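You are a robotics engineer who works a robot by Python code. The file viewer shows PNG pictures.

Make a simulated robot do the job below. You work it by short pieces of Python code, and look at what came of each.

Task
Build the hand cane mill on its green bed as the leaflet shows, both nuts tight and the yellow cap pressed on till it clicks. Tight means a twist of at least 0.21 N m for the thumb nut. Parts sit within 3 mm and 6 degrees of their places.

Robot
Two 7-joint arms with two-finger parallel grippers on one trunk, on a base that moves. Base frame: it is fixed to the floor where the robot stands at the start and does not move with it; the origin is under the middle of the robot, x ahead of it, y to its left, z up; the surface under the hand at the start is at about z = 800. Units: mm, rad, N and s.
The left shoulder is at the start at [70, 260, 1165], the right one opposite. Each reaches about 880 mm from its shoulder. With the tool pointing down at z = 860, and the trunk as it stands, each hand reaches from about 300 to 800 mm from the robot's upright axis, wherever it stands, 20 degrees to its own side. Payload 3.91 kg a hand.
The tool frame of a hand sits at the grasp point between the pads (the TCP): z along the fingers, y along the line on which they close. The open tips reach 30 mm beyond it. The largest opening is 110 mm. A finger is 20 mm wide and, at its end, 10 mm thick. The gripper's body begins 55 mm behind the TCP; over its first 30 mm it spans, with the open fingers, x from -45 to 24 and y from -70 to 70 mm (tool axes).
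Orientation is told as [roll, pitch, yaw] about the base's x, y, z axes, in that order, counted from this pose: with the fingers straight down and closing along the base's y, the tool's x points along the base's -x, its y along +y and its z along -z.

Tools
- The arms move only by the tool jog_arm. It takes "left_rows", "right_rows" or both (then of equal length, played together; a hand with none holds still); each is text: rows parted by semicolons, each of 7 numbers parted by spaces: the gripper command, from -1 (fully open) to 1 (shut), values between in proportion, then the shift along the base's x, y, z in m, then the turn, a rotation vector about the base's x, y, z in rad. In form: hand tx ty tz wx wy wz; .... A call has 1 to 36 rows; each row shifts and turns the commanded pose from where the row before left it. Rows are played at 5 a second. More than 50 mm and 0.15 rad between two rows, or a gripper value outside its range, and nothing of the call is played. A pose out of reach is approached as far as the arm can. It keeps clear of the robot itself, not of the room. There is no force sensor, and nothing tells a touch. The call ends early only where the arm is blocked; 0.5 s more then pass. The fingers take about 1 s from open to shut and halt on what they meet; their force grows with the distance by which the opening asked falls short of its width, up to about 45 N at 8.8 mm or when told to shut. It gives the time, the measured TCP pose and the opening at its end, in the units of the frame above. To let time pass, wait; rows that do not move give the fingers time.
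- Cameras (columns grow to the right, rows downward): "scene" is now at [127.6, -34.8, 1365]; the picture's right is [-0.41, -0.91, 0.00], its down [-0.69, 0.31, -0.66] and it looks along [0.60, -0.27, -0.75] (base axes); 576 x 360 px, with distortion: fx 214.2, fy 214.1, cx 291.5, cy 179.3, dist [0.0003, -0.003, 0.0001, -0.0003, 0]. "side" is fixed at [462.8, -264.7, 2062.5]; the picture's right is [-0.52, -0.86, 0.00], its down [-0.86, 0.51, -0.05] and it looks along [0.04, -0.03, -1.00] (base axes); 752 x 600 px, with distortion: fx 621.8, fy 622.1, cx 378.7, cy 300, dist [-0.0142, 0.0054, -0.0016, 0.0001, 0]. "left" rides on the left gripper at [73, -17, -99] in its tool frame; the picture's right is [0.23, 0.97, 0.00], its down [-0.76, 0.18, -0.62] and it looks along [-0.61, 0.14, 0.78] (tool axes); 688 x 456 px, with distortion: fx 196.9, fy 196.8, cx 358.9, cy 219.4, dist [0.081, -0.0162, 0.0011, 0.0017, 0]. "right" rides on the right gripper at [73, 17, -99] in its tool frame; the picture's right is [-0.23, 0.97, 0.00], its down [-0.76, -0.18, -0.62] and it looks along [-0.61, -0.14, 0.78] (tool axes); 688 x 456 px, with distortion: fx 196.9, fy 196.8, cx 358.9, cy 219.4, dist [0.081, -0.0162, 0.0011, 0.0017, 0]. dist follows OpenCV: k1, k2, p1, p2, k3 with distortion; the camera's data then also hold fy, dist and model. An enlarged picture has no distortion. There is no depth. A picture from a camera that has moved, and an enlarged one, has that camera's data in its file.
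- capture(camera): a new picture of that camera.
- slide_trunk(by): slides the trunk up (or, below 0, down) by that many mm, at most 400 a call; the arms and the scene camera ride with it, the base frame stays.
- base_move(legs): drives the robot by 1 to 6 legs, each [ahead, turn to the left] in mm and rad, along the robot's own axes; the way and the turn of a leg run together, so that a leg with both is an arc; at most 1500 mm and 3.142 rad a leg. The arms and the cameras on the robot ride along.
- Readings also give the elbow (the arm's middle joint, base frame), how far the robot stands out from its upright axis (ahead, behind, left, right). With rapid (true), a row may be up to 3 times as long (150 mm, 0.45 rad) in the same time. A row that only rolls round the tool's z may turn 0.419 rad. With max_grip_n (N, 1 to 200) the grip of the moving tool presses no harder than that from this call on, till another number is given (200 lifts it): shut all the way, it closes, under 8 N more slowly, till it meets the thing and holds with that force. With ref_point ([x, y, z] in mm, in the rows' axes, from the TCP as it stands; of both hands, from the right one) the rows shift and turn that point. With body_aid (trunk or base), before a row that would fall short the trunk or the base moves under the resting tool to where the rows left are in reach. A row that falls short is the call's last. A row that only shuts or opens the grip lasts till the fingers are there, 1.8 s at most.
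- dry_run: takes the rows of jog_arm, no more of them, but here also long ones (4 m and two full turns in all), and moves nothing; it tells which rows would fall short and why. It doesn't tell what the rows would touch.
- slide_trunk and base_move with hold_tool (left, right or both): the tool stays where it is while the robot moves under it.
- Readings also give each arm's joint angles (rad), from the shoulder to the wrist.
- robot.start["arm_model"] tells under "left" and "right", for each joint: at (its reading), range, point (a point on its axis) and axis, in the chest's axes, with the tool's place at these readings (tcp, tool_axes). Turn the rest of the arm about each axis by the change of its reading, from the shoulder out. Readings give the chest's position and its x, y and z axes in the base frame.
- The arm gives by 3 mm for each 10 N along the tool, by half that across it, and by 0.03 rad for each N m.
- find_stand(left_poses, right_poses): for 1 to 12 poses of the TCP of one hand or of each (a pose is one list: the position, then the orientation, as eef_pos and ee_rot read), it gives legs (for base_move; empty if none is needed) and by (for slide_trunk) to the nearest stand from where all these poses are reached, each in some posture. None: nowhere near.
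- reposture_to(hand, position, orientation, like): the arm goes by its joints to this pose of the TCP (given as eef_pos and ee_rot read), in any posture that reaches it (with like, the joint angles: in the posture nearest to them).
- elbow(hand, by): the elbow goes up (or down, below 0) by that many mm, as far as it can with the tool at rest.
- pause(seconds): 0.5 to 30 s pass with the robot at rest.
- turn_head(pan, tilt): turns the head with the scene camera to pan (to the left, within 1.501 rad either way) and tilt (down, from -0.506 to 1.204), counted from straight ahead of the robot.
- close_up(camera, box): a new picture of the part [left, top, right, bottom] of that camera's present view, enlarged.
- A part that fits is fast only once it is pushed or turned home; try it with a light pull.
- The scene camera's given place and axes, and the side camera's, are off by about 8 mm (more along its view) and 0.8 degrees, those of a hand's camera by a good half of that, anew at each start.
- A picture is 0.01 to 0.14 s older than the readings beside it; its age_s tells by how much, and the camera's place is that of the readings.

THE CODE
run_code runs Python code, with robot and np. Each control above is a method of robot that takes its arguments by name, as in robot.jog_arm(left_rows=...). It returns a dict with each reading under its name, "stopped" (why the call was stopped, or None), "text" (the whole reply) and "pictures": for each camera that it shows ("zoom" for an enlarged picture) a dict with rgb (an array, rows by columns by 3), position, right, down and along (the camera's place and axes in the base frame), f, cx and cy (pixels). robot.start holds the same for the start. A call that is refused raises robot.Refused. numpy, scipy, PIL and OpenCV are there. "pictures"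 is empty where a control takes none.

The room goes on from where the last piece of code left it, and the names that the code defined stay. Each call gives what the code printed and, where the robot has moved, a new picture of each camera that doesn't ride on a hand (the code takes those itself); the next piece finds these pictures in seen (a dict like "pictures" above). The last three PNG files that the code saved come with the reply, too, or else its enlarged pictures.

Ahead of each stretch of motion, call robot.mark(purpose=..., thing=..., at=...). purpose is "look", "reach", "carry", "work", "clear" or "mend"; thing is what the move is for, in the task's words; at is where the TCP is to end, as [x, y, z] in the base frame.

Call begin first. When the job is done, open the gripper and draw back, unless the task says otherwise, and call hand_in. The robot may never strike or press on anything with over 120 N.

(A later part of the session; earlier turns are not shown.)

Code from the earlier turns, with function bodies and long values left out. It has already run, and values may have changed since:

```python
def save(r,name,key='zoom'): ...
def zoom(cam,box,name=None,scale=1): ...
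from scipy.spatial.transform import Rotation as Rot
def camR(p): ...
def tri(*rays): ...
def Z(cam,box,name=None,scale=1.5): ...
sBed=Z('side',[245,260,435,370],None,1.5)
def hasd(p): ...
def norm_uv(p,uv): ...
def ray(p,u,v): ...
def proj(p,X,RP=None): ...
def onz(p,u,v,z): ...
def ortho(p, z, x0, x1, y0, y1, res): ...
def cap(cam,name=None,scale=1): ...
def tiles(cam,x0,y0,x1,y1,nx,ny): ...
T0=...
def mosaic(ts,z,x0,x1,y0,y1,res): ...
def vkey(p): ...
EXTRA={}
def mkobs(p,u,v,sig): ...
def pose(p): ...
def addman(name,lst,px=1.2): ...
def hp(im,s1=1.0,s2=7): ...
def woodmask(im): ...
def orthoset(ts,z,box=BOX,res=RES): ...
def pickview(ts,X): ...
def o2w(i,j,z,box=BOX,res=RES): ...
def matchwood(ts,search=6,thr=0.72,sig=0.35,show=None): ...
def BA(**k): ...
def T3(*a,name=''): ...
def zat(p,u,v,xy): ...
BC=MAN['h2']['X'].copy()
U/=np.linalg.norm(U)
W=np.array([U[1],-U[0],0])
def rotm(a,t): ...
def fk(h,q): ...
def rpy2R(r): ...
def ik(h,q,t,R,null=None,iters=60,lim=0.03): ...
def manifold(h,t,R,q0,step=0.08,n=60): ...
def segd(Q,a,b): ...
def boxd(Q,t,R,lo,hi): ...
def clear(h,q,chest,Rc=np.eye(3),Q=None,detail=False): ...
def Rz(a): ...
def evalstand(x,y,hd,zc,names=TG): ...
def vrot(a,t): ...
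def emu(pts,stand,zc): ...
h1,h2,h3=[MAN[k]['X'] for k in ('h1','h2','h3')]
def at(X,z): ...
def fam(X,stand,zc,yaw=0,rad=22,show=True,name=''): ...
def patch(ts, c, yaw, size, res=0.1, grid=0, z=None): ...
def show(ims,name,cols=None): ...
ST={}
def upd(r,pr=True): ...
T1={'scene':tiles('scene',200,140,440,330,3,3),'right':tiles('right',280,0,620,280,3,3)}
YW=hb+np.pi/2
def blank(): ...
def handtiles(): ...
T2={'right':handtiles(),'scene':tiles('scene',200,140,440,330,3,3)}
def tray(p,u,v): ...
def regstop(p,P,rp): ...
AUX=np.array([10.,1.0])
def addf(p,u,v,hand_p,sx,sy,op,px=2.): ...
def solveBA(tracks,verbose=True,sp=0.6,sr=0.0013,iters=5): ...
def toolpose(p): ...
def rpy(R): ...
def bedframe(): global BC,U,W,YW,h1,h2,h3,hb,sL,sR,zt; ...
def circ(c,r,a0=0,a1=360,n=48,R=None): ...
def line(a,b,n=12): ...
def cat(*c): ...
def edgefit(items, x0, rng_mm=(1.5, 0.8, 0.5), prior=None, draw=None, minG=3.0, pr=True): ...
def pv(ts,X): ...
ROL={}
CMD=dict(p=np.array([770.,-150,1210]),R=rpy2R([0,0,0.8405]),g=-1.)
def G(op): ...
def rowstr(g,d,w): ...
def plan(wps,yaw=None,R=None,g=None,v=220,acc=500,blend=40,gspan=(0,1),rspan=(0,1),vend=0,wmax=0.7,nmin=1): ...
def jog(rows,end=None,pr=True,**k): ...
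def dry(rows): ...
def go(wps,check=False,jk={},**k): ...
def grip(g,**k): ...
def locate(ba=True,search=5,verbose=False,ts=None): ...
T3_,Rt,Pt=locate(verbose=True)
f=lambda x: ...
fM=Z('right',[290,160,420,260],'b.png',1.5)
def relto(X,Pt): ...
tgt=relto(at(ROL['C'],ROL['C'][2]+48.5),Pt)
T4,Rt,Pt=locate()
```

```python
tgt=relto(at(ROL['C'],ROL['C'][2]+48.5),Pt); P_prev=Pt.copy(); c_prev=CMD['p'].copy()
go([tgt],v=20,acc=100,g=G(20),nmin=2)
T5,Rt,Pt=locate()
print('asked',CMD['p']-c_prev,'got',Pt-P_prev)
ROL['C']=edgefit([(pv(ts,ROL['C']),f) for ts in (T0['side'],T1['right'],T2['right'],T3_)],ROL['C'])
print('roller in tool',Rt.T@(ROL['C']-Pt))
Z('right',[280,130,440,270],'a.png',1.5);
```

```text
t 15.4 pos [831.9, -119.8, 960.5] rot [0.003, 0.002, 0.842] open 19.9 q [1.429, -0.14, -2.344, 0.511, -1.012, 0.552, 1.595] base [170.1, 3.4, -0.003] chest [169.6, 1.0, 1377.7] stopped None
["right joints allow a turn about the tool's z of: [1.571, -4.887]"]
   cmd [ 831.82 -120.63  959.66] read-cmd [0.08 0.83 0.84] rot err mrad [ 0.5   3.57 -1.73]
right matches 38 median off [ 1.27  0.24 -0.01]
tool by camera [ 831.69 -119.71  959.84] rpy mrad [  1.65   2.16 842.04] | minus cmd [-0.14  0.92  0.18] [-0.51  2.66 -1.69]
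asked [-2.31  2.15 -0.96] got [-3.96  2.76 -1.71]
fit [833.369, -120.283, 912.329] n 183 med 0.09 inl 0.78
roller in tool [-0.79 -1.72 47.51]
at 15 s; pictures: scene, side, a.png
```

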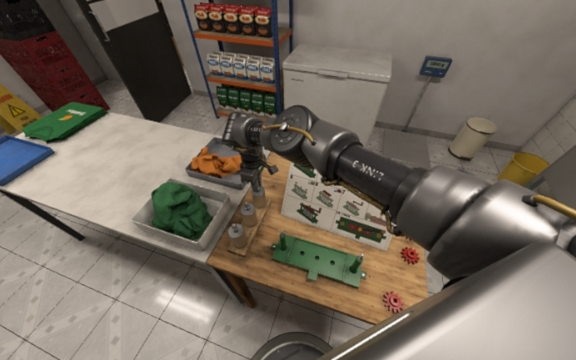

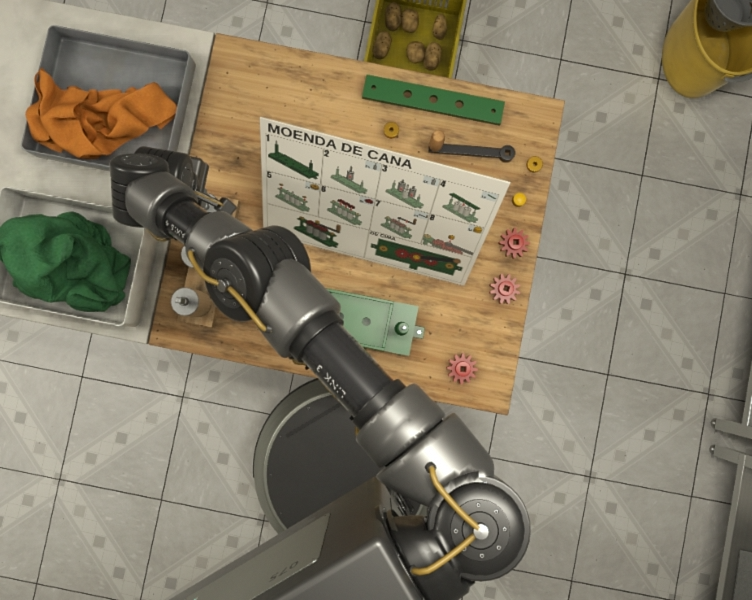

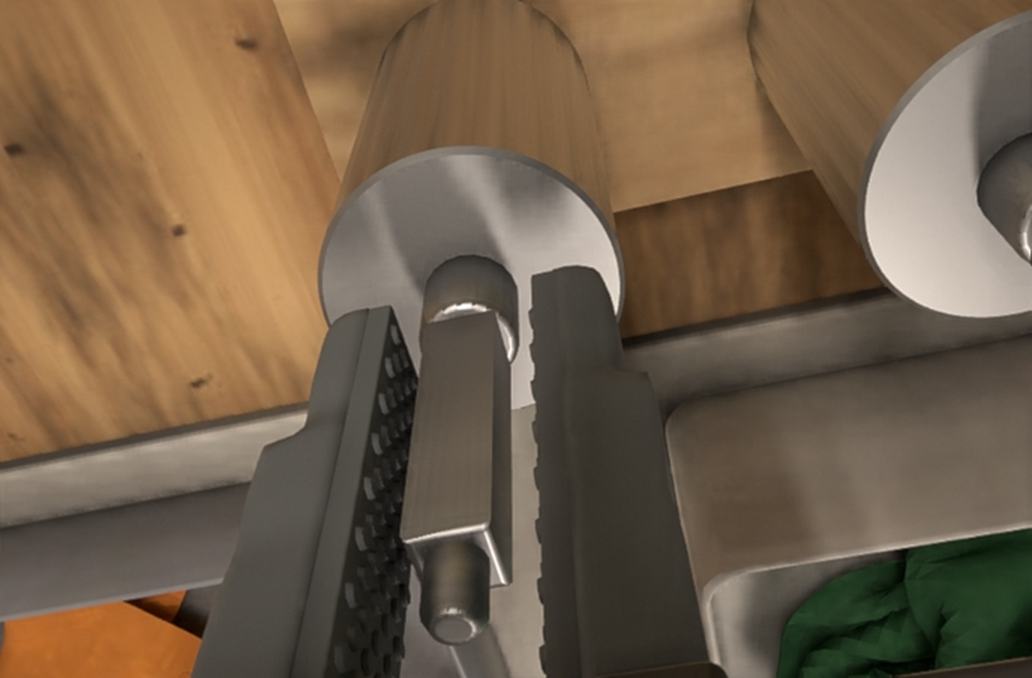

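```python
r=robot.capture(camera='right'); print(r['text']); print(r['pictures']['right']['position'],T5[0]['position'],T5[-1]['position'],T4[0]['position'],T4[-1]['position'],T3_[0]['position'],T3_[-1]['position'])
print([p['age_s'] for p in T5])
for ts in (T3_,T4,T5): print(EXTRA[vkey(ts[0])]*[1e3,1e3,1e3,1,1,1], len({vkey(p) for p in ts}))
for ts in (T3_,T4,T5):
    x=edgefit([(pv(ts,ROL['C']),lambda x:circ([x[0],x[1],ROL['C'][2]],x[2]))],[*ROL['C'][:2],25])
blank()
```

```text
taken
[ 770.7 -162.4 1059.1] [ 770.7 -162.4 1059.1] [ 770.7 -162.4 1059.1] [ 774.  -165.8 1060.6] [ 774.  -165.8 1060.6] [ 769.9 -161.5 1123.9] [ 769.9 -161.5 1123.9]
[0.045, 0.045, 0.045, 0.045, 0.045, 0.045, 0.045, 0.045, 0.045]
[ 0.59 -0.83 -0.01  0.39  0.29  0.31] 1
[0.23 0.23 0.73 0.25 0.3  0.27] 1
[ 0.31  1.43  0.47 -0.48 -0.42 -0.06] 1
fit [833.835, -120.073, 25.015] n 42 med 0.00 inl 1.00
fit [833.778, -120.059, 25.035] n 16 med 0.02 inl 0.88
fit [833.716, -120.521, 25.44] n 14 med 0.05 inl 0.86
at 15 s; pictures: z.png
```

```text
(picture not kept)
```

```python
ROL['C'][:2]=[833.8,-120.06]
tgt=relto(at(ROL['C'],960.0),Pt); P_prev=Pt.copy(); c_prev=CMD['p'].copy(); r_prev=np.array(ST['right_eef_pos'])
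rows,end=plan([tgt],v=20,acc=100,g=G(16),nmin=2)
jog(rows+[rowstr(G(16),[0]*3,[0]*3)],end)
T6,Rt,Pt=locate()
print('asked',CMD['p']-c_prev,'got',Pt-P_prev,'read',np.array(ST['right_eef_pos'])-r_prev)
off=Rt.T@(ROL['C']-Pt); print('roller in tool',off)
if abs(off[1])<1.0:
    grip(1.0)
Z('right',[280,130,440,270],'a.png',1.5);
```

```text
t 16.1 pos [832.8, -121.6, 960.6] rot [0.003, 0.002, 0.842] open 15.7 q [1.426, -0.15, -2.368, 0.485, -1.005, 0.579, 1.593] base [170.1, 3.4, -0.003] chest [169.6, 1.3, 1377.8] stopped None
["right joints allow a turn about the tool's z of: [1.571, -4.887]"]
   cmd [ 833.94 -120.98  959.82] read-cmd [-1.14 -0.62  0.78] rot err mrad [ 0.5   3.57 -1.73]
right matches 36 median off [-1.49 -1.33 -0.01]
tool by camera [ 833.35 -121.04  960.12] rpy mrad [  2.39   0.91 841.76] | minus cmd [-0.59 -0.06  0.3 ] [ 0.91  2.39 -1.97]
asked [ 2.11 -0.35  0.16] got [ 1.66 -1.33  0.28] read [ 0.9 -1.8  0.1]
roller in tool [-1.07  0.2  47.79]
t 16.7 pos [832.7, -121.3, 960.4] rot [0.002, 0.002, 0.842] open 10.7 q [1.424, -0.152, -2.37, 0.482, -1.005, 0.581, 1.595] base [170.0, 3.4, -0.003] chest [169.2, 1.3, 1377.8] stopped None
["right joints allow a turn about the tool's z of: [1.571, -4.887]"]
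   cmd [ 833.94 -120.98  959.82] read-cmd [-1.24 -0.32  0.58] rot err mrad [-0.16  2.82 -1.73]
at 17 s; pictures: scene, side, a.png
```

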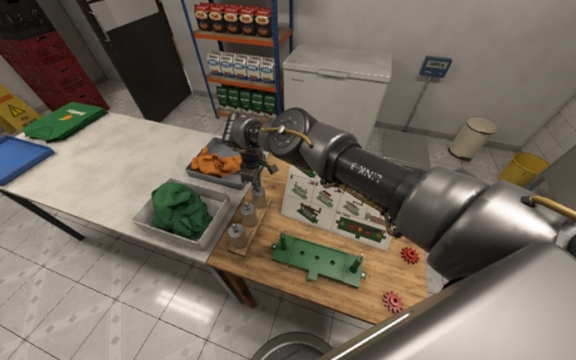

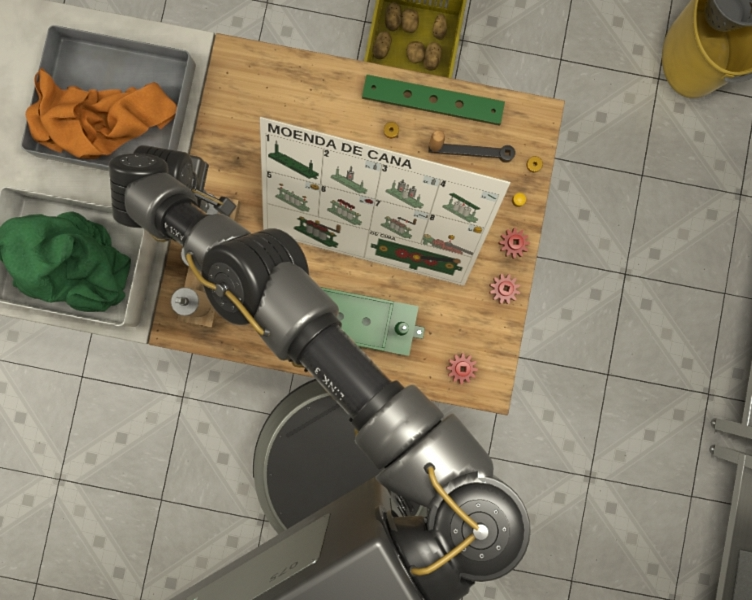

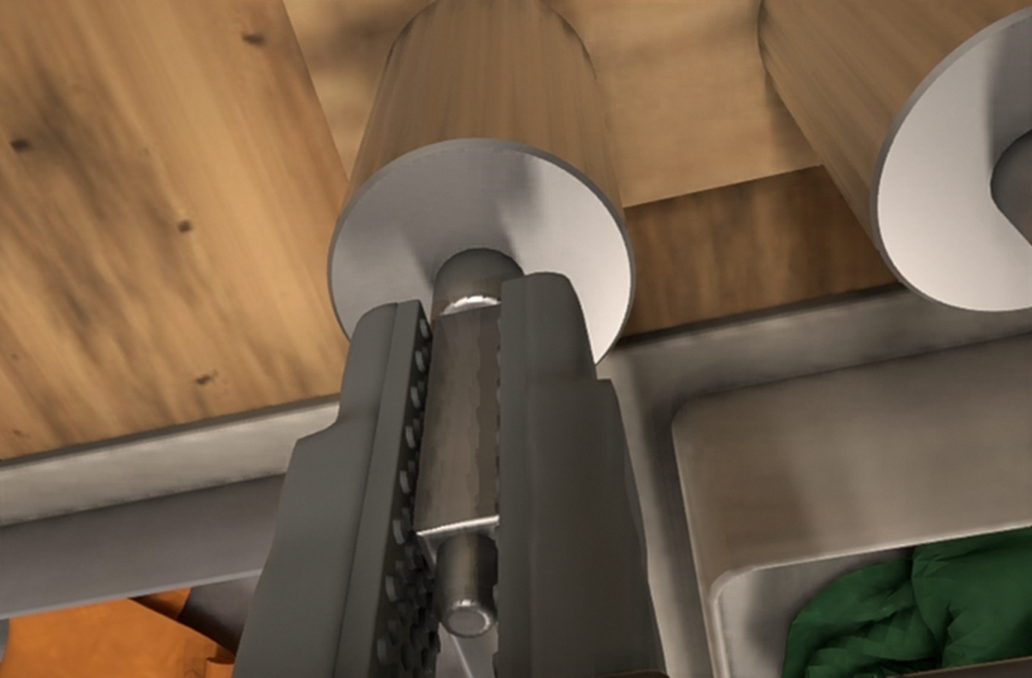

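```python
def bed(dw,du,z): return np.r_[(BC+dw*W+du*U)[:2],z]
robot.mark(purpose='carry',thing='middle roller',at=[*np.round(BC[:2],1),962])
c=CMD['p'].copy()
rows1,end=plan([c+[0,0,26]],v=50,acc=200); CMD.update(end)
rows2,end=plan([c+[0,0,60],bed(79,116,1020),bed(0,0,1012),bed(0,0,992)],yaw=YW+np.radians(15),v=160,acc=300,blend=[25,50,12],rspan=(.15,.85))
dry(rows1+rows2)
jog(rows1[:-1]+rows1[-1:]+rows2+[rowstr(1,[0]*3,[0]*3)],end)
T7,Rt,Pt=locate()
cap('right','a.png',1.5); Z('scene',[270,200,370,290],'b.png',2);
```

```text
dry: every row is in reach
t 20.9 pos [534.1, -230.3, 993.7] rot [0.003, -0.003, 1.11] open 10.7 q [1.543, 0.574, -2.087, 2.257, -1.154, -0.344, 2.073] base [170.1, 3.4, -0.003] chest [170.5, -0.3, 1377.8] stopped None
["right joints allow a turn about the tool's z of: [0.873, -5.061]"]
   cmd [ 535.06 -230.1   992.  ] read-cmd [-0.96 -0.2   1.7 ] rot err mrad [4.02 1.35 1.02]
right matches 22 median off [-1.04  0.67 -0.02]
tool by camera [ 533.6  -230.44  993.36] rpy mrad [   3.66   -3.78 1110.92] | minus cmd [-1.46 -0.34  1.36] [5.01 1.6  1.95]
at 21 s; pictures: scene, side, a.png, b.png
```

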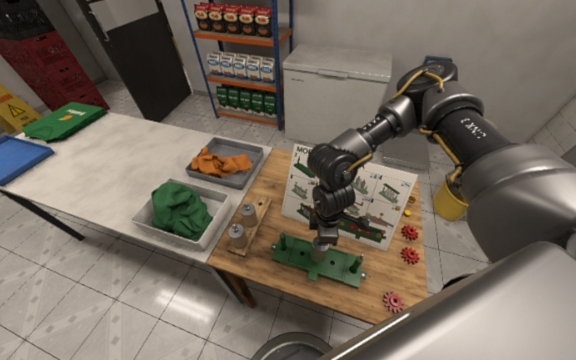

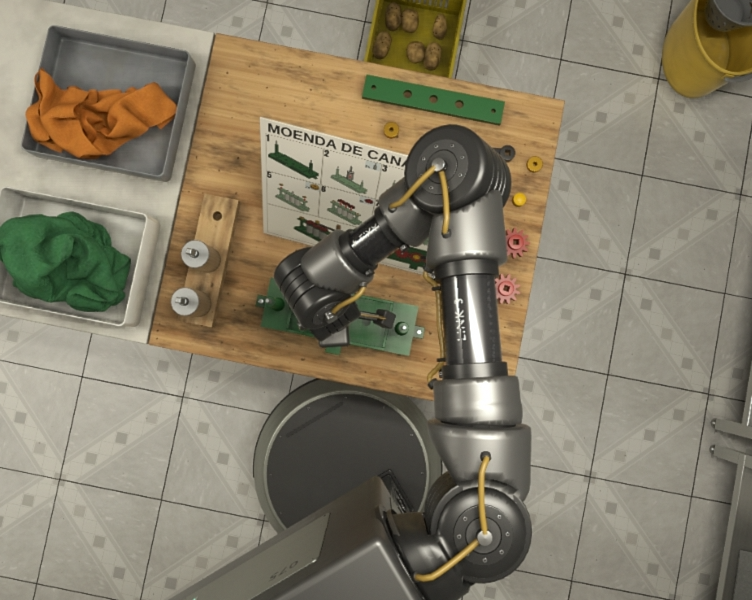

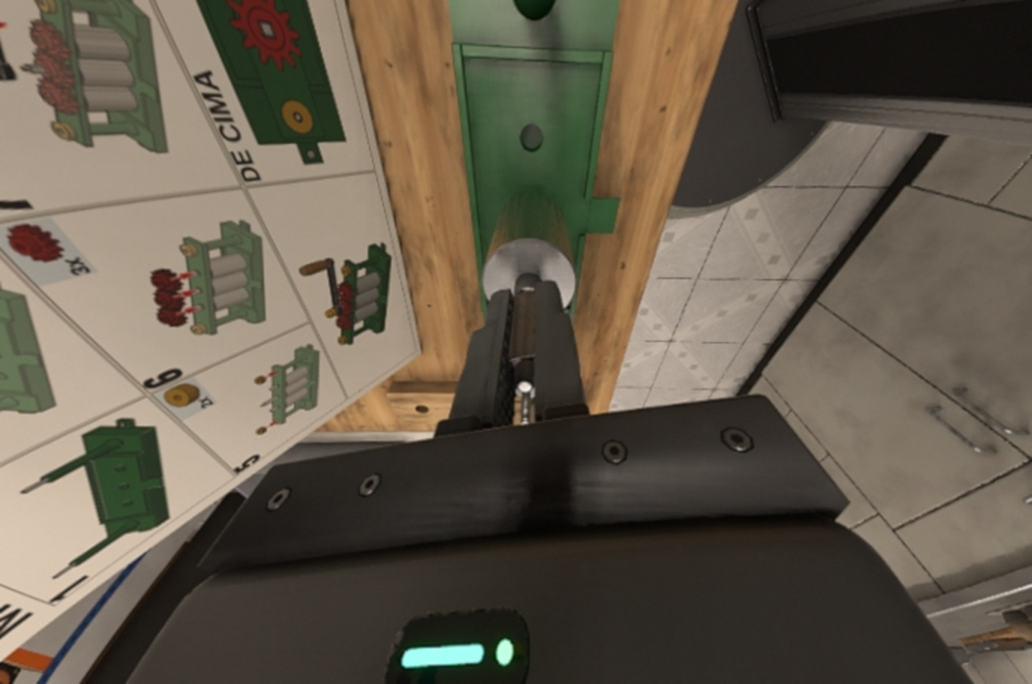

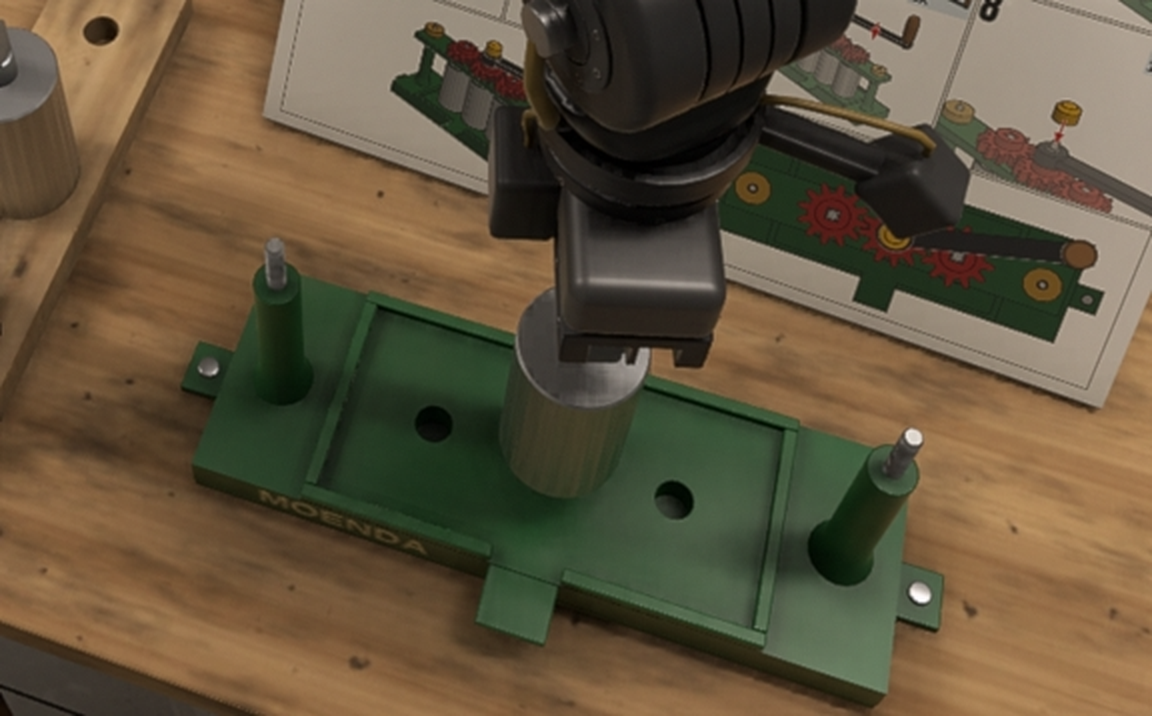

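```python
def scenetiles(box=(215,170,440,330)): return tiles('scene',*box,3,3)
S7=scenetiles(); matchwood(S7,sig=0.3); BA(verbose=False); bedframe()
def silh(p,cb,ct,r,t0=0.1,t1=0.9,n=14):
    P=pose(p)[1]; ax=(ct-cb)/np.linalg.norm(ct-cb); v=P-cb; v-=ax*(v@ax); D=np.linalg.norm(v); v/=D; s=np.cross(ax,v); c=r/D; out=[]
    for sg in (1,-1):
        o=r*(c*v+sg*np.sqrt(1-c*c)*s); out.append(line(cb+(ct-cb)*t0+o,cb+(ct-cb)*t1+o,n))
    return cat(*out)
def azim(p,c): v=pose(p)[1]-c; return np.degrees(np.arctan2(v[1],v[0]))
def tiltR(cb,ct):
    a=(ct-cb)/np.linalg.norm(ct-cb); return Rot.from_rotvec(np.cross([0,0,1],a)).as_matrix()
def rollermodel(p,toparc=110,botarc=60,L=90.):
    def f(x):
        ct=np.array(x[:3]); cb=np.array([x[3],x[4],x[2]-L]); R=tiltR(cb,ct); a=azim(p,ct)
        return cat(circ(ct,25,a-toparc,a+toparc,30,R),circ(cb+R@[0,0,1.],26,a-botarc,a+botarc,24,R),silh(p,cb,ct,26))
    return f
hz=Z('right',[290,70,420,215],'c.png',1.5); sz=Z('scene',[290,225,350,275],None,2)
for p in (hz,sz,sBed):
    for h in (h1,h3):
        if p is hz and h is h1: continue
        x=edgefit([(p,lambda x:circ([x[0],x[1],BC[2]],x[2]))],[h[0],h[1],8.5],pr=False); print(p['cam'],'hole off w,u',(x[:2]-BC[:2])@W[:2],(x[:2]-BC[:2])@U[:2],'r',x[2])
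Rt,Pt=toolpose(hz); ct=Pt+Rt@[-1.07,0,47.8]; cb=Pt+Rt@[-1.07,0,137.8]; print('predicted top',ct,'bottom',cb,'hole',BC)
x=edgefit([(hz,rollermodel(hz)),(sz,rollermodel(sz,80,70))],[*ct,*cb[:2]],draw=('a.png',600))
x1=edgefit([(hz,rollermodel(hz))],[*ct,*cb[:2]])
x2=edgefit([(sz,rollermodel(sz,80,70))],[*ct,*cb[:2]],prior=[9,9,.1,9,9])
```

```text
scene matches 98 median off [-0.11 -0.02 -0.01]
right hole off w,u 0.009963534804673657 -53.897047080051514 r 8.452613407379356
scene hole off w,u -0.15578183932945305 54.01155545141268 r 8.40767458653192
scene hole off w,u -0.2021049240978939 -53.775008666630086 r 8.400777965490041
side hole off w,u 0.08834470169568948 54.067622039051855 r 8.448195045112708
side hole off w,u 0.045451337017911236 -53.733328215978695 r 8.509053261165134
predicted top [ 533.99 -229.25  945.57] bottom [ 533.84 -228.81  855.57] hole [ 534.8  -230.04  825.05]
fit [533.195, -230.258, 945.853, 533.22, -229.714] n 136 med 0.06 inl 0.94
fit [533.287, -230.183, 946.288, 533.259, -229.758] n 64 med 0.03 inl 0.97
fit [533.192, -230.351, 945.52, 533.256, -229.767] n 78 med 0.02 inl 0.96
at 21 s; pictures: c.png, a.png
```

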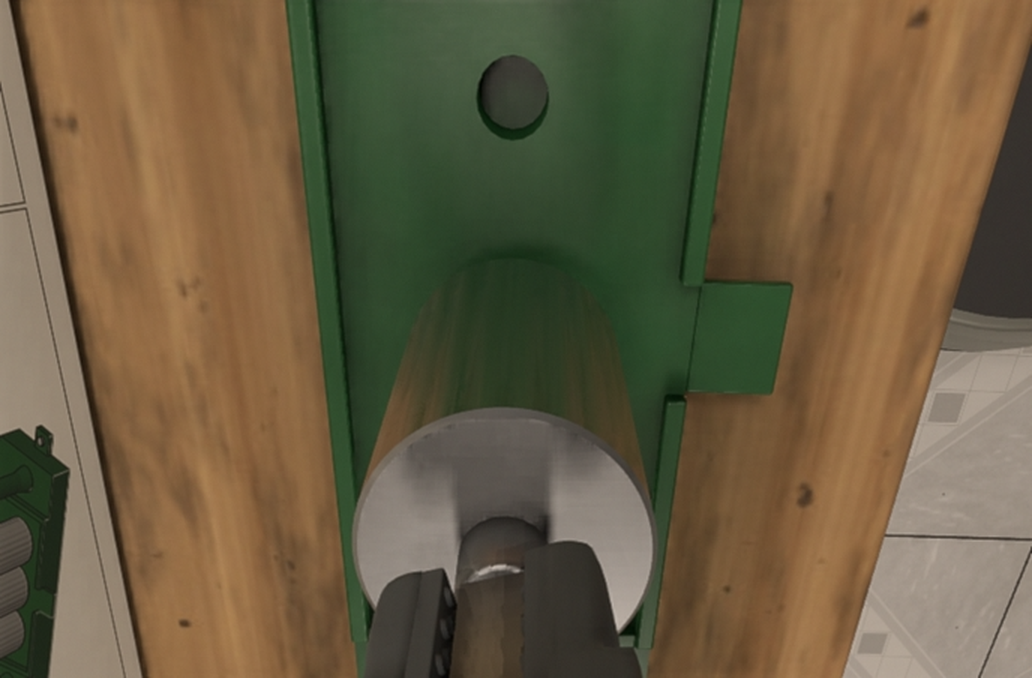

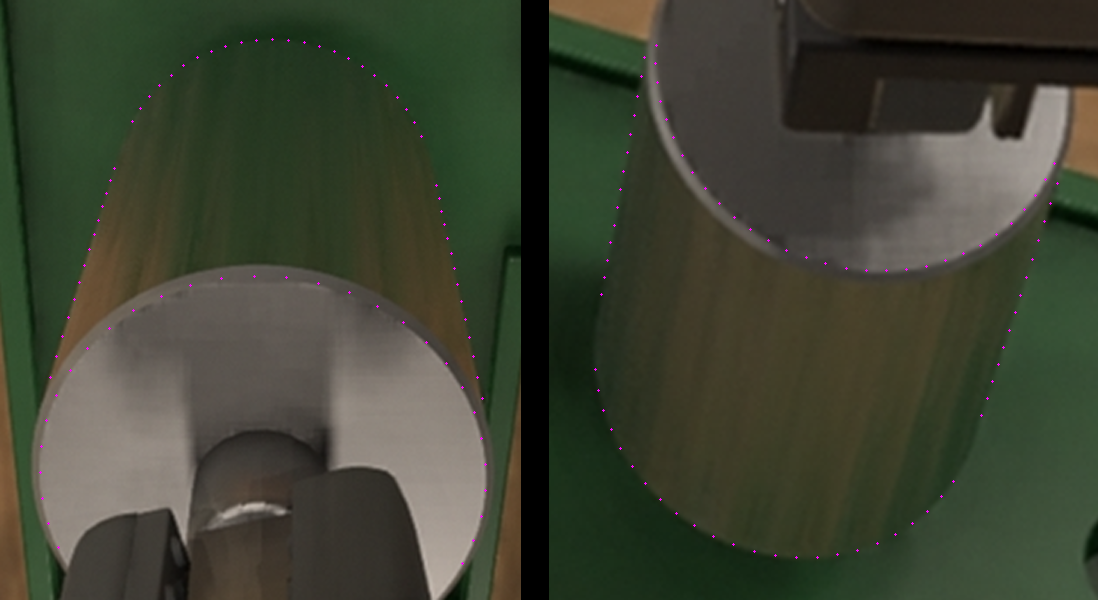

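```python
def measure_roller(hole,guess=None,draw=('a.png',500),scene=True):
    ts,Rt,Pt=locate(); ct=Pt+Rt@HELD['top']; cb=Pt+Rt@HELD['bot']
    hz=Z('right',[290,70,420,215],None,1.5); items=[(hz,rollermodel(hz))]
    if scene:
        S=scenetiles(); matchwood(S,sig=0.3); BA(verbose=False,iters=3); bedframe()
        Sfull=cap('scene'); u,v=proj(Sfull,(ct+cb)/2)[0]; sz=Z('scene',[int(u-48),int(v-30),int(u+48),int(v+30)],None,2); items.append((sz,rollermodel(sz,80,70)))
    Rt,Pt=toolpose(hz); ct=Pt+Rt@HELD['top']; cb=Pt+Rt@HELD['bot']
    x=edgefit(items,[*ct,*cb[:2]],draw=draw); ct=x[:3]; cb=np.array([x[3],x[4],x[2]-90]); HELD['top']=Rt.T@(ct-Pt); HELD['bot']=Rt.T@(cb-Pt)
    stub=cb+(cb-ct)*18/90; H=bed(0,hole,BC[2])
    print('held',HELD,'\n stub-hole',(stub-H)[:2],'tilt (top-bot)',(ct-cb)[:2],'body gap %.1f'%(cb[2]-BC[2]))
    return ct,cb,stub,H,Pt
def align(ct,cb,stub,H,Pt,dz,gain=1.0):
    w=np.cross((ct-cb)/90,[0,0,1])*gain; d=H-stub-np.cross(w,stub-Pt); d[2]=dz
    return CMD['p']+d,Rot.from_rotvec(w).as_matrix()@CMD['R']
def still(n=1,g=None): return [rowstr(CMD['g'] if g is None else g,[0]*3,[0]*3)]*n
ct=x[:3]; cb=np.array([x[3],x[4],x[2]-90]); HELD=dict(top=Rt.T@(ct-Pt),bot=Rt.T@(cb-Pt)); stub=cb+(cb-ct)*18/90
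p_,R_=align(ct,cb,stub,BC,Pt,-7,0.8); print(p_-CMD['p'])
rows,end=plan([p_],R=R_,v=20,acc=80); jog(rows+still(1),end)
m=measure_roller(0)
```

```text
[ 1.61  0.31 -7.  ]
t 21.9 pos [538.1, -229.4, 984.8] rot [-0.003, 0.006, 1.115] open 10.7 q [1.525, 0.56, -2.091, 2.229, -1.154, -0.356, 2.061] base [170.1, 3.4, -0.003] chest [170.8, -0.4, 1377.8] stopped None
["right joints allow a turn about the tool's z of: [0.873, -5.061]"]
   cmd [ 536.66 -229.78  985.  ] read-cmd [ 1.44  0.38 -0.2 ] rot err mrad [-1.88 -0.24  6.03]
right matches 21 median off [-0.42 -1.48 -0.  ]
tool by camera [ 537.26 -229.97  984.94] rpy mrad [  -3.69    4.86 1112.25] | minus cmd [ 0.59 -0.18 -0.06] [-1.16 -1.36  3.29]
scene matches 101 median off [ 0.05 -0.13 -0.01]
fit [536.995, -230.263, 937.85, 537.278, -230.733] n 141 med 0.03 inl 0.98
held {'top': array([ 0.14,  0.27, 47.1 ]), 'bot': array([  0.  ,   0.14, 137.1 ])} 
 stub-hole [ 2.44 -0.76] tilt (top-bot) [-0.28  0.47] body gap 22.9
at 22 s; pictures: scene, side, a.png
```

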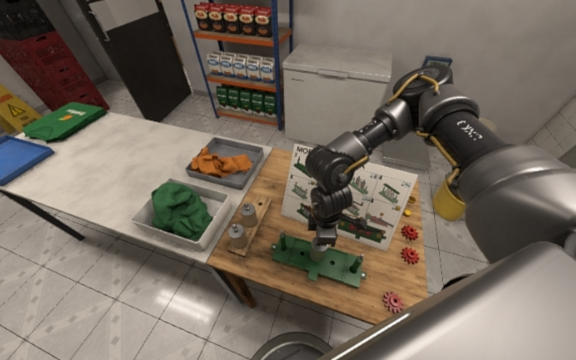

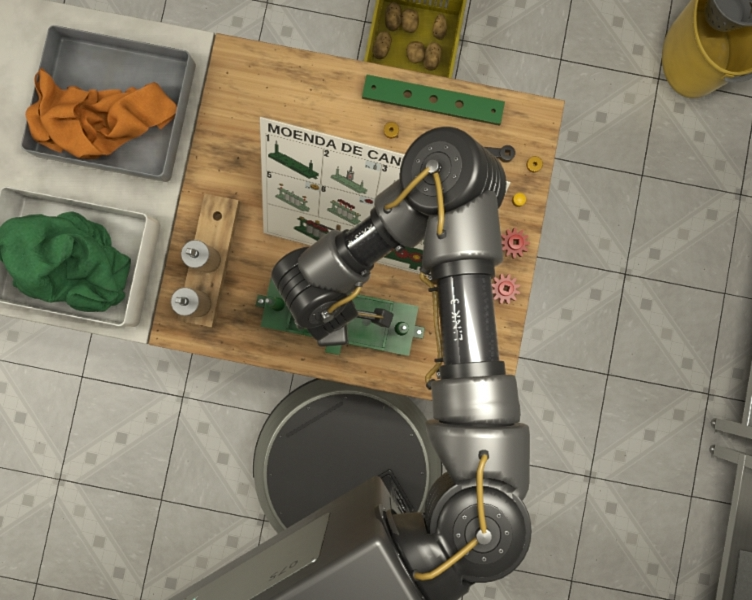

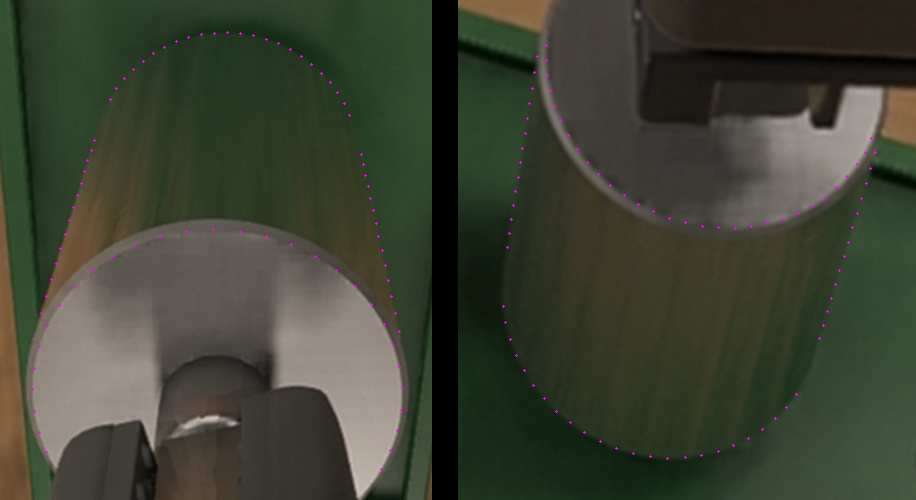

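```python
ct,cb,stub,H,Pt=m; P_prev=Pt.copy(); c_prev=CMD['p'].copy(); s_prev=stub.copy(); q_prev=np.array(ST['right_joint angles'])
d=(H-stub)*0.85; d[2]=-1
rows,end=plan([CMD['p']+d],v=5,acc=50,nmin=3); jog(rows+still(1),end)
m=measure_roller(0); print('asked',d,'tcp got',m[4]-P_prev,'stub got',m[2]-s_prev,'dq',(np.array(ST['right_joint angles'])-q_prev)*1e3)
```

```text
t 22.8 pos [533.9, -229.1, 982.9] rot [-0.003, 0.004, 1.113] open 10.7 q [1.518, 0.557, -2.093, 2.234, -1.154, -0.367, 2.072] base [170.1, 3.4, -0.003] chest [170.8, -0.8, 1377.8] stopped None
["right joints allow a turn about the tool's z of: [0.873, -5.061]"]
   cmd [ 534.59 -229.14  984.  ] read-cmd [-0.69  0.04 -1.1 ] rot err mrad [-0.08 -1.13  4.03]
right matches 21 median off [-0.39 -1.18 -0.02]
tool by camera [ 534.23 -229.49  983.08] rpy mrad [  -4.24    3.79 1111.39] | minus cmd [-0.37 -0.35 -0.92] [-0.45 -2.33  2.42]
scene matches 101 median off [ 0.05 -0.05 -0.  ]
fit [534.115, -229.666, 935.658, 534.494, -230.122] n 148 med 0.04 inl 0.97
held {'top': array([ 0.02,  0.22, 47.43]), 'bot': array([ -0.08,   0.06, 137.43])} 
 stub-hole [-0.3 -0.1] tilt (top-bot) [-0.38  0.46] body gap 20.8
asked [-2.07  0.64 -1.  ] tcp got [-3.03  0.48 -1.86] stub got [-2.76  0.61 -2.19] dq [ -7.  -3.  -2.   5.   0. -11.  11.]
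at 23 s; pictures: scene, side, a.png
```

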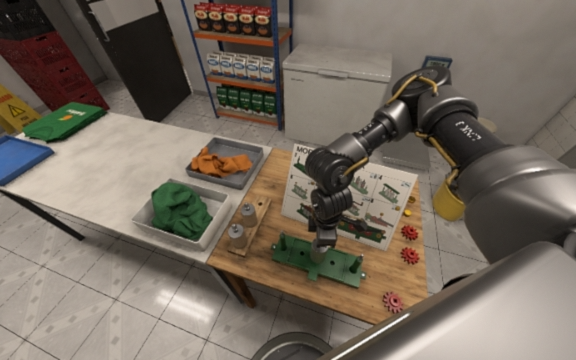

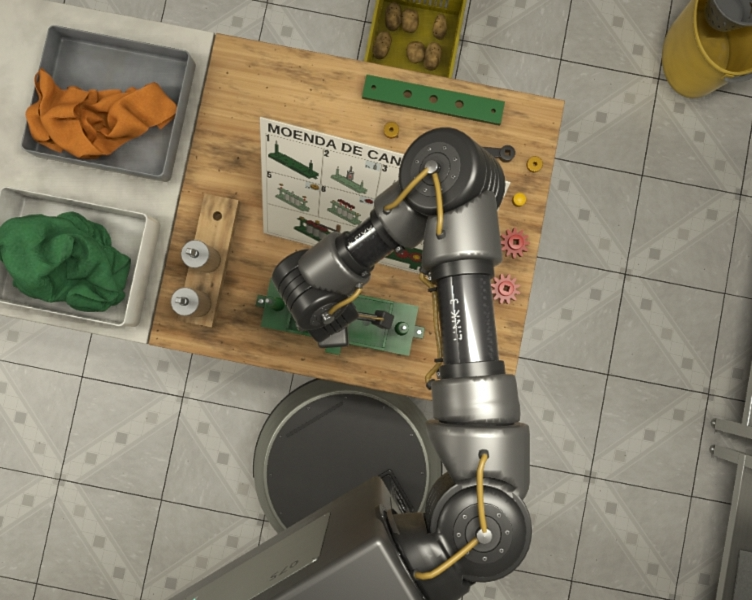

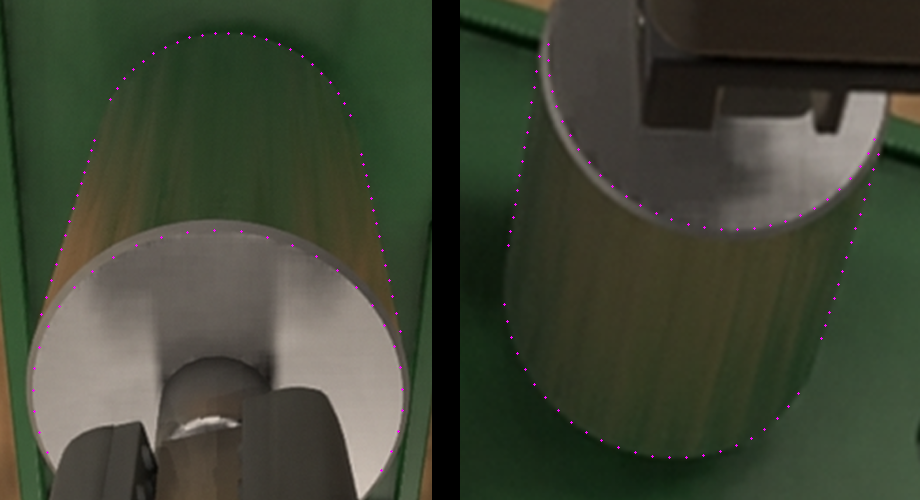

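```python
rows,end=plan([CMD['p']+[0.25,0.15,-12]],v=15,acc=60); jog(rows,end)
m=measure_roller(0)
```

```text
t 24.4 pos [535.7, -230.7, 971.4] rot [-0.001, 0.004, 1.115] open 10.7 q [1.491, 0.562, -2.096, 2.203, -1.138, -0.382, 2.032] base [170.1, 3.4, -0.003] chest [170.7, -0.4, 1377.8] stopped None
["right joints allow a turn about the tool's z of: [0.873, -5.061]"]
   cmd [ 534.84 -228.99  972.  ] read-cmd [ 0.86 -1.71 -0.6 ] rot err mrad [0.8  0.67 6.02]
right matches 20 median off [ 0.64 -0.29 -0.02]
tool by camera [ 535.27 -230.61  971.43] rpy mrad [  -1.61    4.02 1112.89] | minus cmd [ 0.42 -1.62 -0.57] [0.52 0.13 3.91]
scene matches 99 median off [-0.03  0.01 -0.  ]
fit [535.042, -230.706, 923.996, 535.192, -231.06] n 143 med 0.06 inl 0.97
held {'top': array([-0.01,  0.24, 47.43]), 'bot': array([ -0.12,   0.09, 137.43])} 
 stub-hole [ 0.27 -1.02] tilt (top-bot) [-0.15  0.35] body gap 9.1
at 24 s; pictures: scene, side, a.png
```

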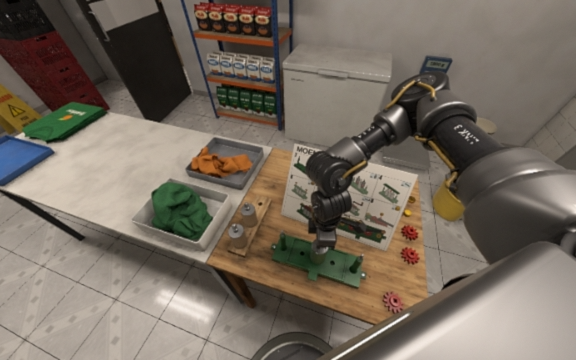

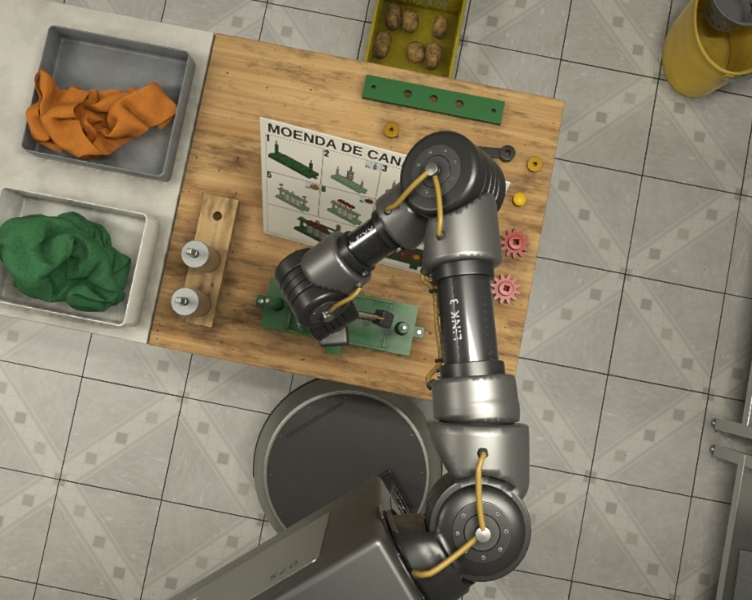

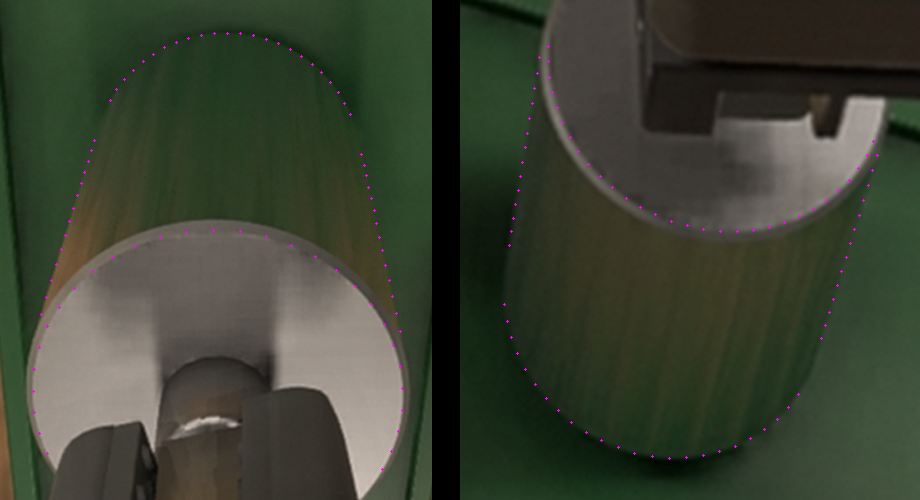

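```python
rows,end=plan([CMD['p']+[0,0.1,-11]],v=15,acc=60); jog(rows,end)
m=measure_roller(0)
```

```text
t 25.7 pos [536.3, -228.8, 962.0] rot [-0.001, 0.004, 1.113] open 10.7 q [1.475, 0.553, -2.114, 2.175, -1.114, -0.394, 2.011] base [170.1, 3.4, -0.003] chest [170.5, -0.2, 1378.7] stopped None
["right joints allow a turn about the tool's z of: [0.873, -5.061]"]
   cmd [ 534.84 -228.89  961.  ] read-cmd [1.46 0.09 1.  ] rot err mrad [0.8  0.66 4.02]
right matches 18 median off [-0.44 -0.14 -0.02]
tool by camera [ 535.97 -229.51  962.02] rpy mrad [  -1.28    4.35 1111.65] | minus cmd [ 1.12 -0.62  1.02] [0.37 0.57 2.68]
scene matches 100 median off [-0.08 -0.04 -0.  ]
fit [535.682, -229.651, 914.617, 535.813, -229.987] n 139 med 0.05 inl 0.97
held {'top': array([ 0.04,  0.25, 47.4 ]), 'bot': array([ -0.11,   0.1 , 137.4 ])} 
 stub-hole [0.93 0.04] tilt (top-bot) [-0.13  0.34] body gap -0.4
at 26 s; pictures: scene, side, a.png
```

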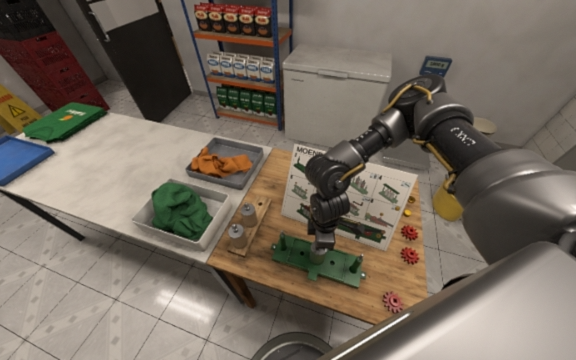

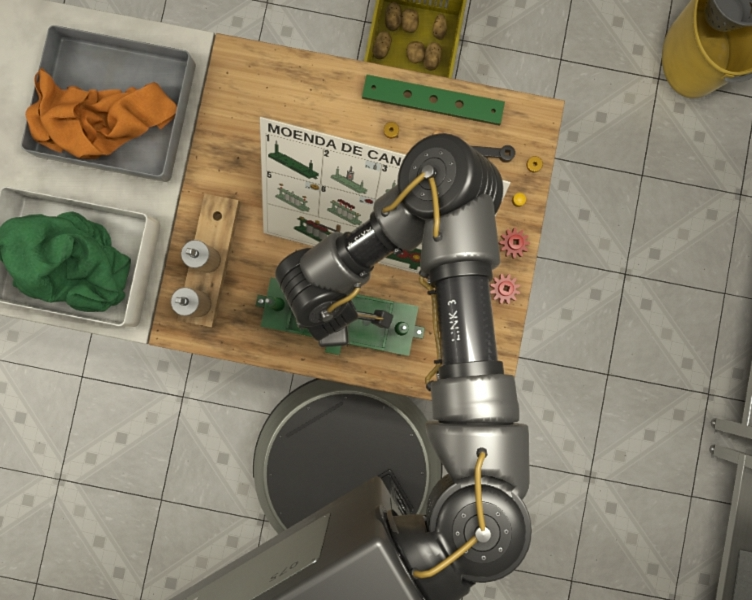

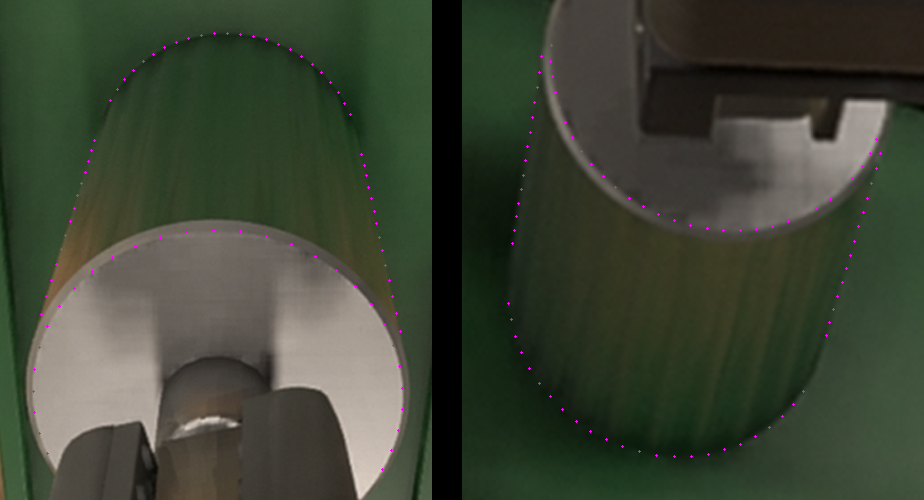

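```python
f=lambda x:circ(x[:3],25)
for nm in 'AB':
    X=ROL[nm][:3]; ROL[nm]=edgefit([(pv(ts,X),f) for ts in (T0['side'],T1['right'],T2['right'],T3_)],X,rng_mm=(2,0.8,0.5))
robot.mark(purpose='clear',thing='middle roller',at=[*np.round(BC[:2],1),1030])
grip(G(34),pr=False)
robot.mark(purpose='reach',thing='first side roller',at=[*np.round(ROL['A'][:2],1),960])
zg=ROL['A'][2]+47.5
rows,end=plan([at(BC,1050),at(ROL['A'],1030),at(ROL['A'],zg)],R=rpy2R([0,0,YW]),yaw=YW,v=170,acc=260,blend=[22,35],rspan=(.25,.7),g=G(28),gspan=(.3,.7))
dry(rows); jog(rows+still(1,end['g']),end)
ts,Rt,Pt=locate(); off=Rt.T@(ROL['A']-Pt); print('roller in tool',off)
Z('right',[280,130,440,270],'a.png',1.5);
```

```text
fit [698.592, -1.024, 912.914] n 153 med 0.08 inl 0.92
fit [765.786, -60.76, 912.805] n 165 med 0.10 inl 0.87
["right joints allow a turn about the tool's z of: [0.873, -5.061]"]
dry: every row is in reach
t 30.3 pos [697.3, -1.8, 960.3] rot [-0.002, 0.0, 0.847] open 27.9 q [1.468, -0.099, -2.035, 1.208, -1.112, 0.058, 2.07] base [170.1, 3.4, -0.003] chest [168.8, 1.1, 1381.4] stopped None
["right joints allow a turn about the tool's z of: [1.047, -5.411]"]
   cmd [698.59  -1.02 960.41] read-cmd [-1.29 -0.78 -0.11] rot err mrad [-1.33 -1.5   3.33]
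right matches 37 median off [ 0.72  0.07 -0.03]
tool by camera [697.03  -2.02 960.14] rpy mrad [ -2.25   1.65 845.88] | minus cmd [-1.56 -0.99 -0.27] [-2.73 -0.59  2.21]
roller in tool [-1.85 -0.4  47.22]
at 30 s; pictures: scene, side, a.png
```

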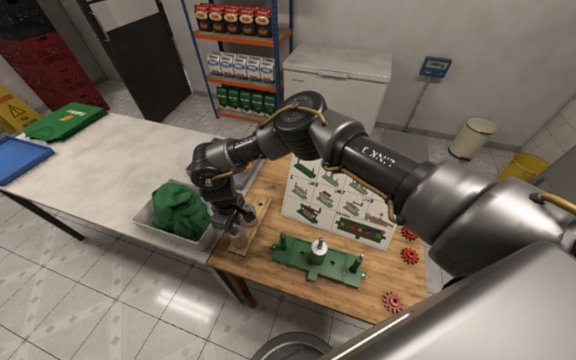

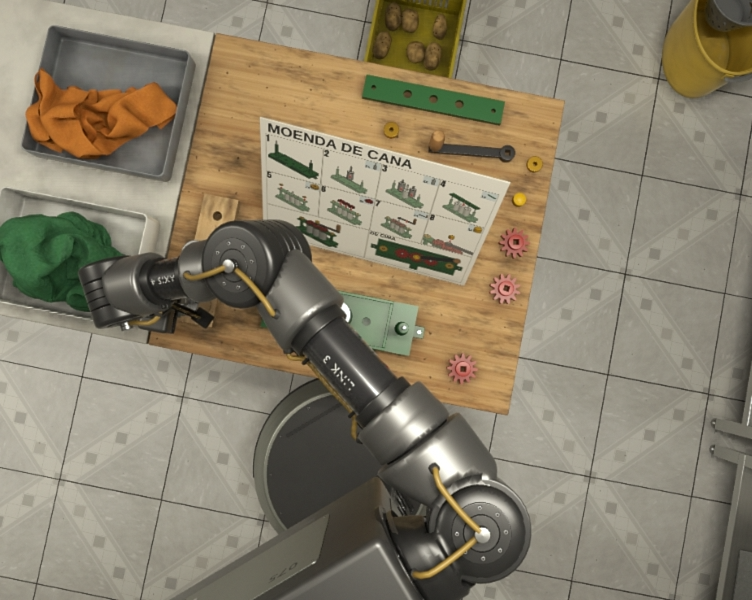

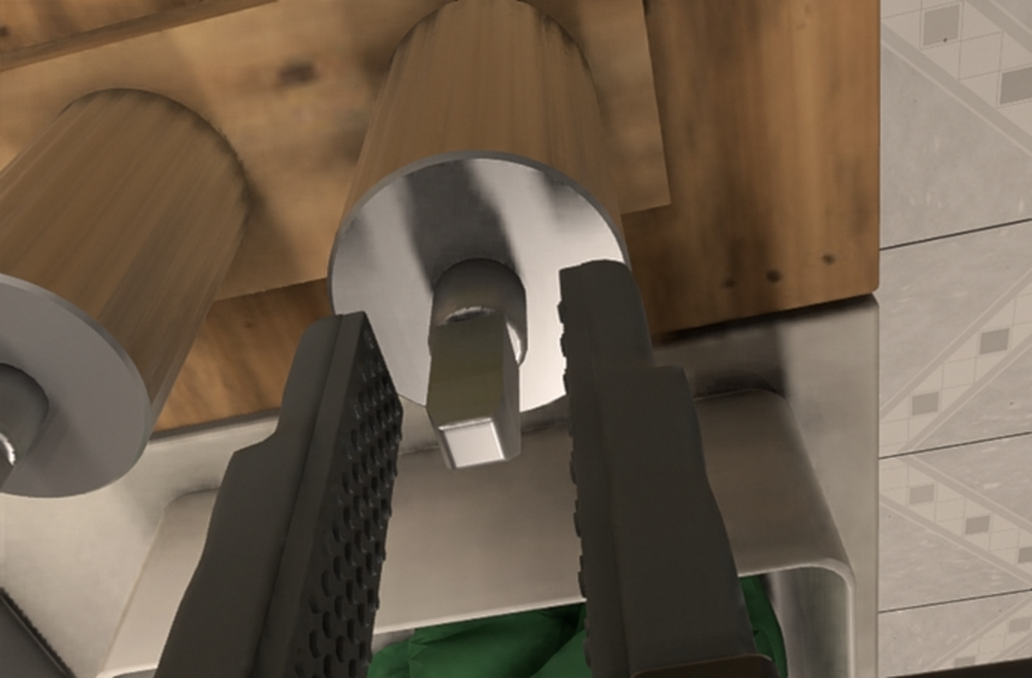

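```python
grip(1.0)
robot.mark(purpose='carry',thing='first side roller',at=[*np.round(h1[:2],1),962])
c=CMD['p'].copy()
rows1,end=plan([c+[0,0,24]],v=50,acc=200); CMD.update(end)
rows2,end=plan([c+[0,0,48],bed(-68,150,1008),bed(-50,72,1004),bed(0,56.5,996),bed(0,55.5,986)],v=150,acc=220,blend=[20,50,25,8])
dry(rows1+rows2)
jog(rows1+rows2+still(1),end)
HELD=dict(top=np.array([-1.5,0.2,47.2]),bot=np.array([-1.5,0.1,137.2]))
m=measure_roller(54)
```

```text
t 31.0 pos [698.2, -2.5, 960.4] rot [0.0, 0.0, 0.847] open 10.8 q [1.468, -0.099, -2.035, 1.206, -1.112, 0.059, 2.068] base [170.1, 3.4, -0.003] chest [169.0, 0.9, 1381.4] stopped None
["right joints allow a turn about the tool's z of: [1.047, -5.411]"]
   cmd [698.59  -1.02 960.41] read-cmd [-0.39 -1.48 -0.01] rot err mrad [0.   0.   3.33]
dry: every row is in reach
t 35.2 pos [572.9, -188.8, 986.0] rot [0.0, 0.0, 0.847] open 10.8 q [1.538, 0.447, -2.053, 2.089, -1.147, -0.265, 2.318] base [170.1, 3.4, -0.003] chest [169.6, -1.0, 1378.6] stopped None
["right joints allow a turn about the tool's z of: [0.698, -5.411]"]
   cmd [ 571.87 -188.6   986.  ] read-cmd [ 1.03 -0.2   0.  ] rot err mrad [0.   0.   3.33]
right matches 23 median off [ 0.07  0.61 -0.01]
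tool by camera [ 572.57 -189.44  986.17] rpy mrad [  0.47   1.53 845.59] | minus cmd [ 0.7  -0.85  0.17] [-0.84  1.37  1.92]
scene matches 102 median off [-0.02  0.07 -0.01]
fit [573.676, -187.887, 937.978, 573.755, -188.108] n 147 med 0.06 inl 0.91
held {'top': array([-1.97,  0.18, 48.19]), 'bot': array([ -2.  ,  -0.06, 138.19])} 
 stub-hole [2.9  1.55] tilt (top-bot) [-0.08  0.22] body gap 23.0
at 35 s; pictures: scene, side, a.png
```

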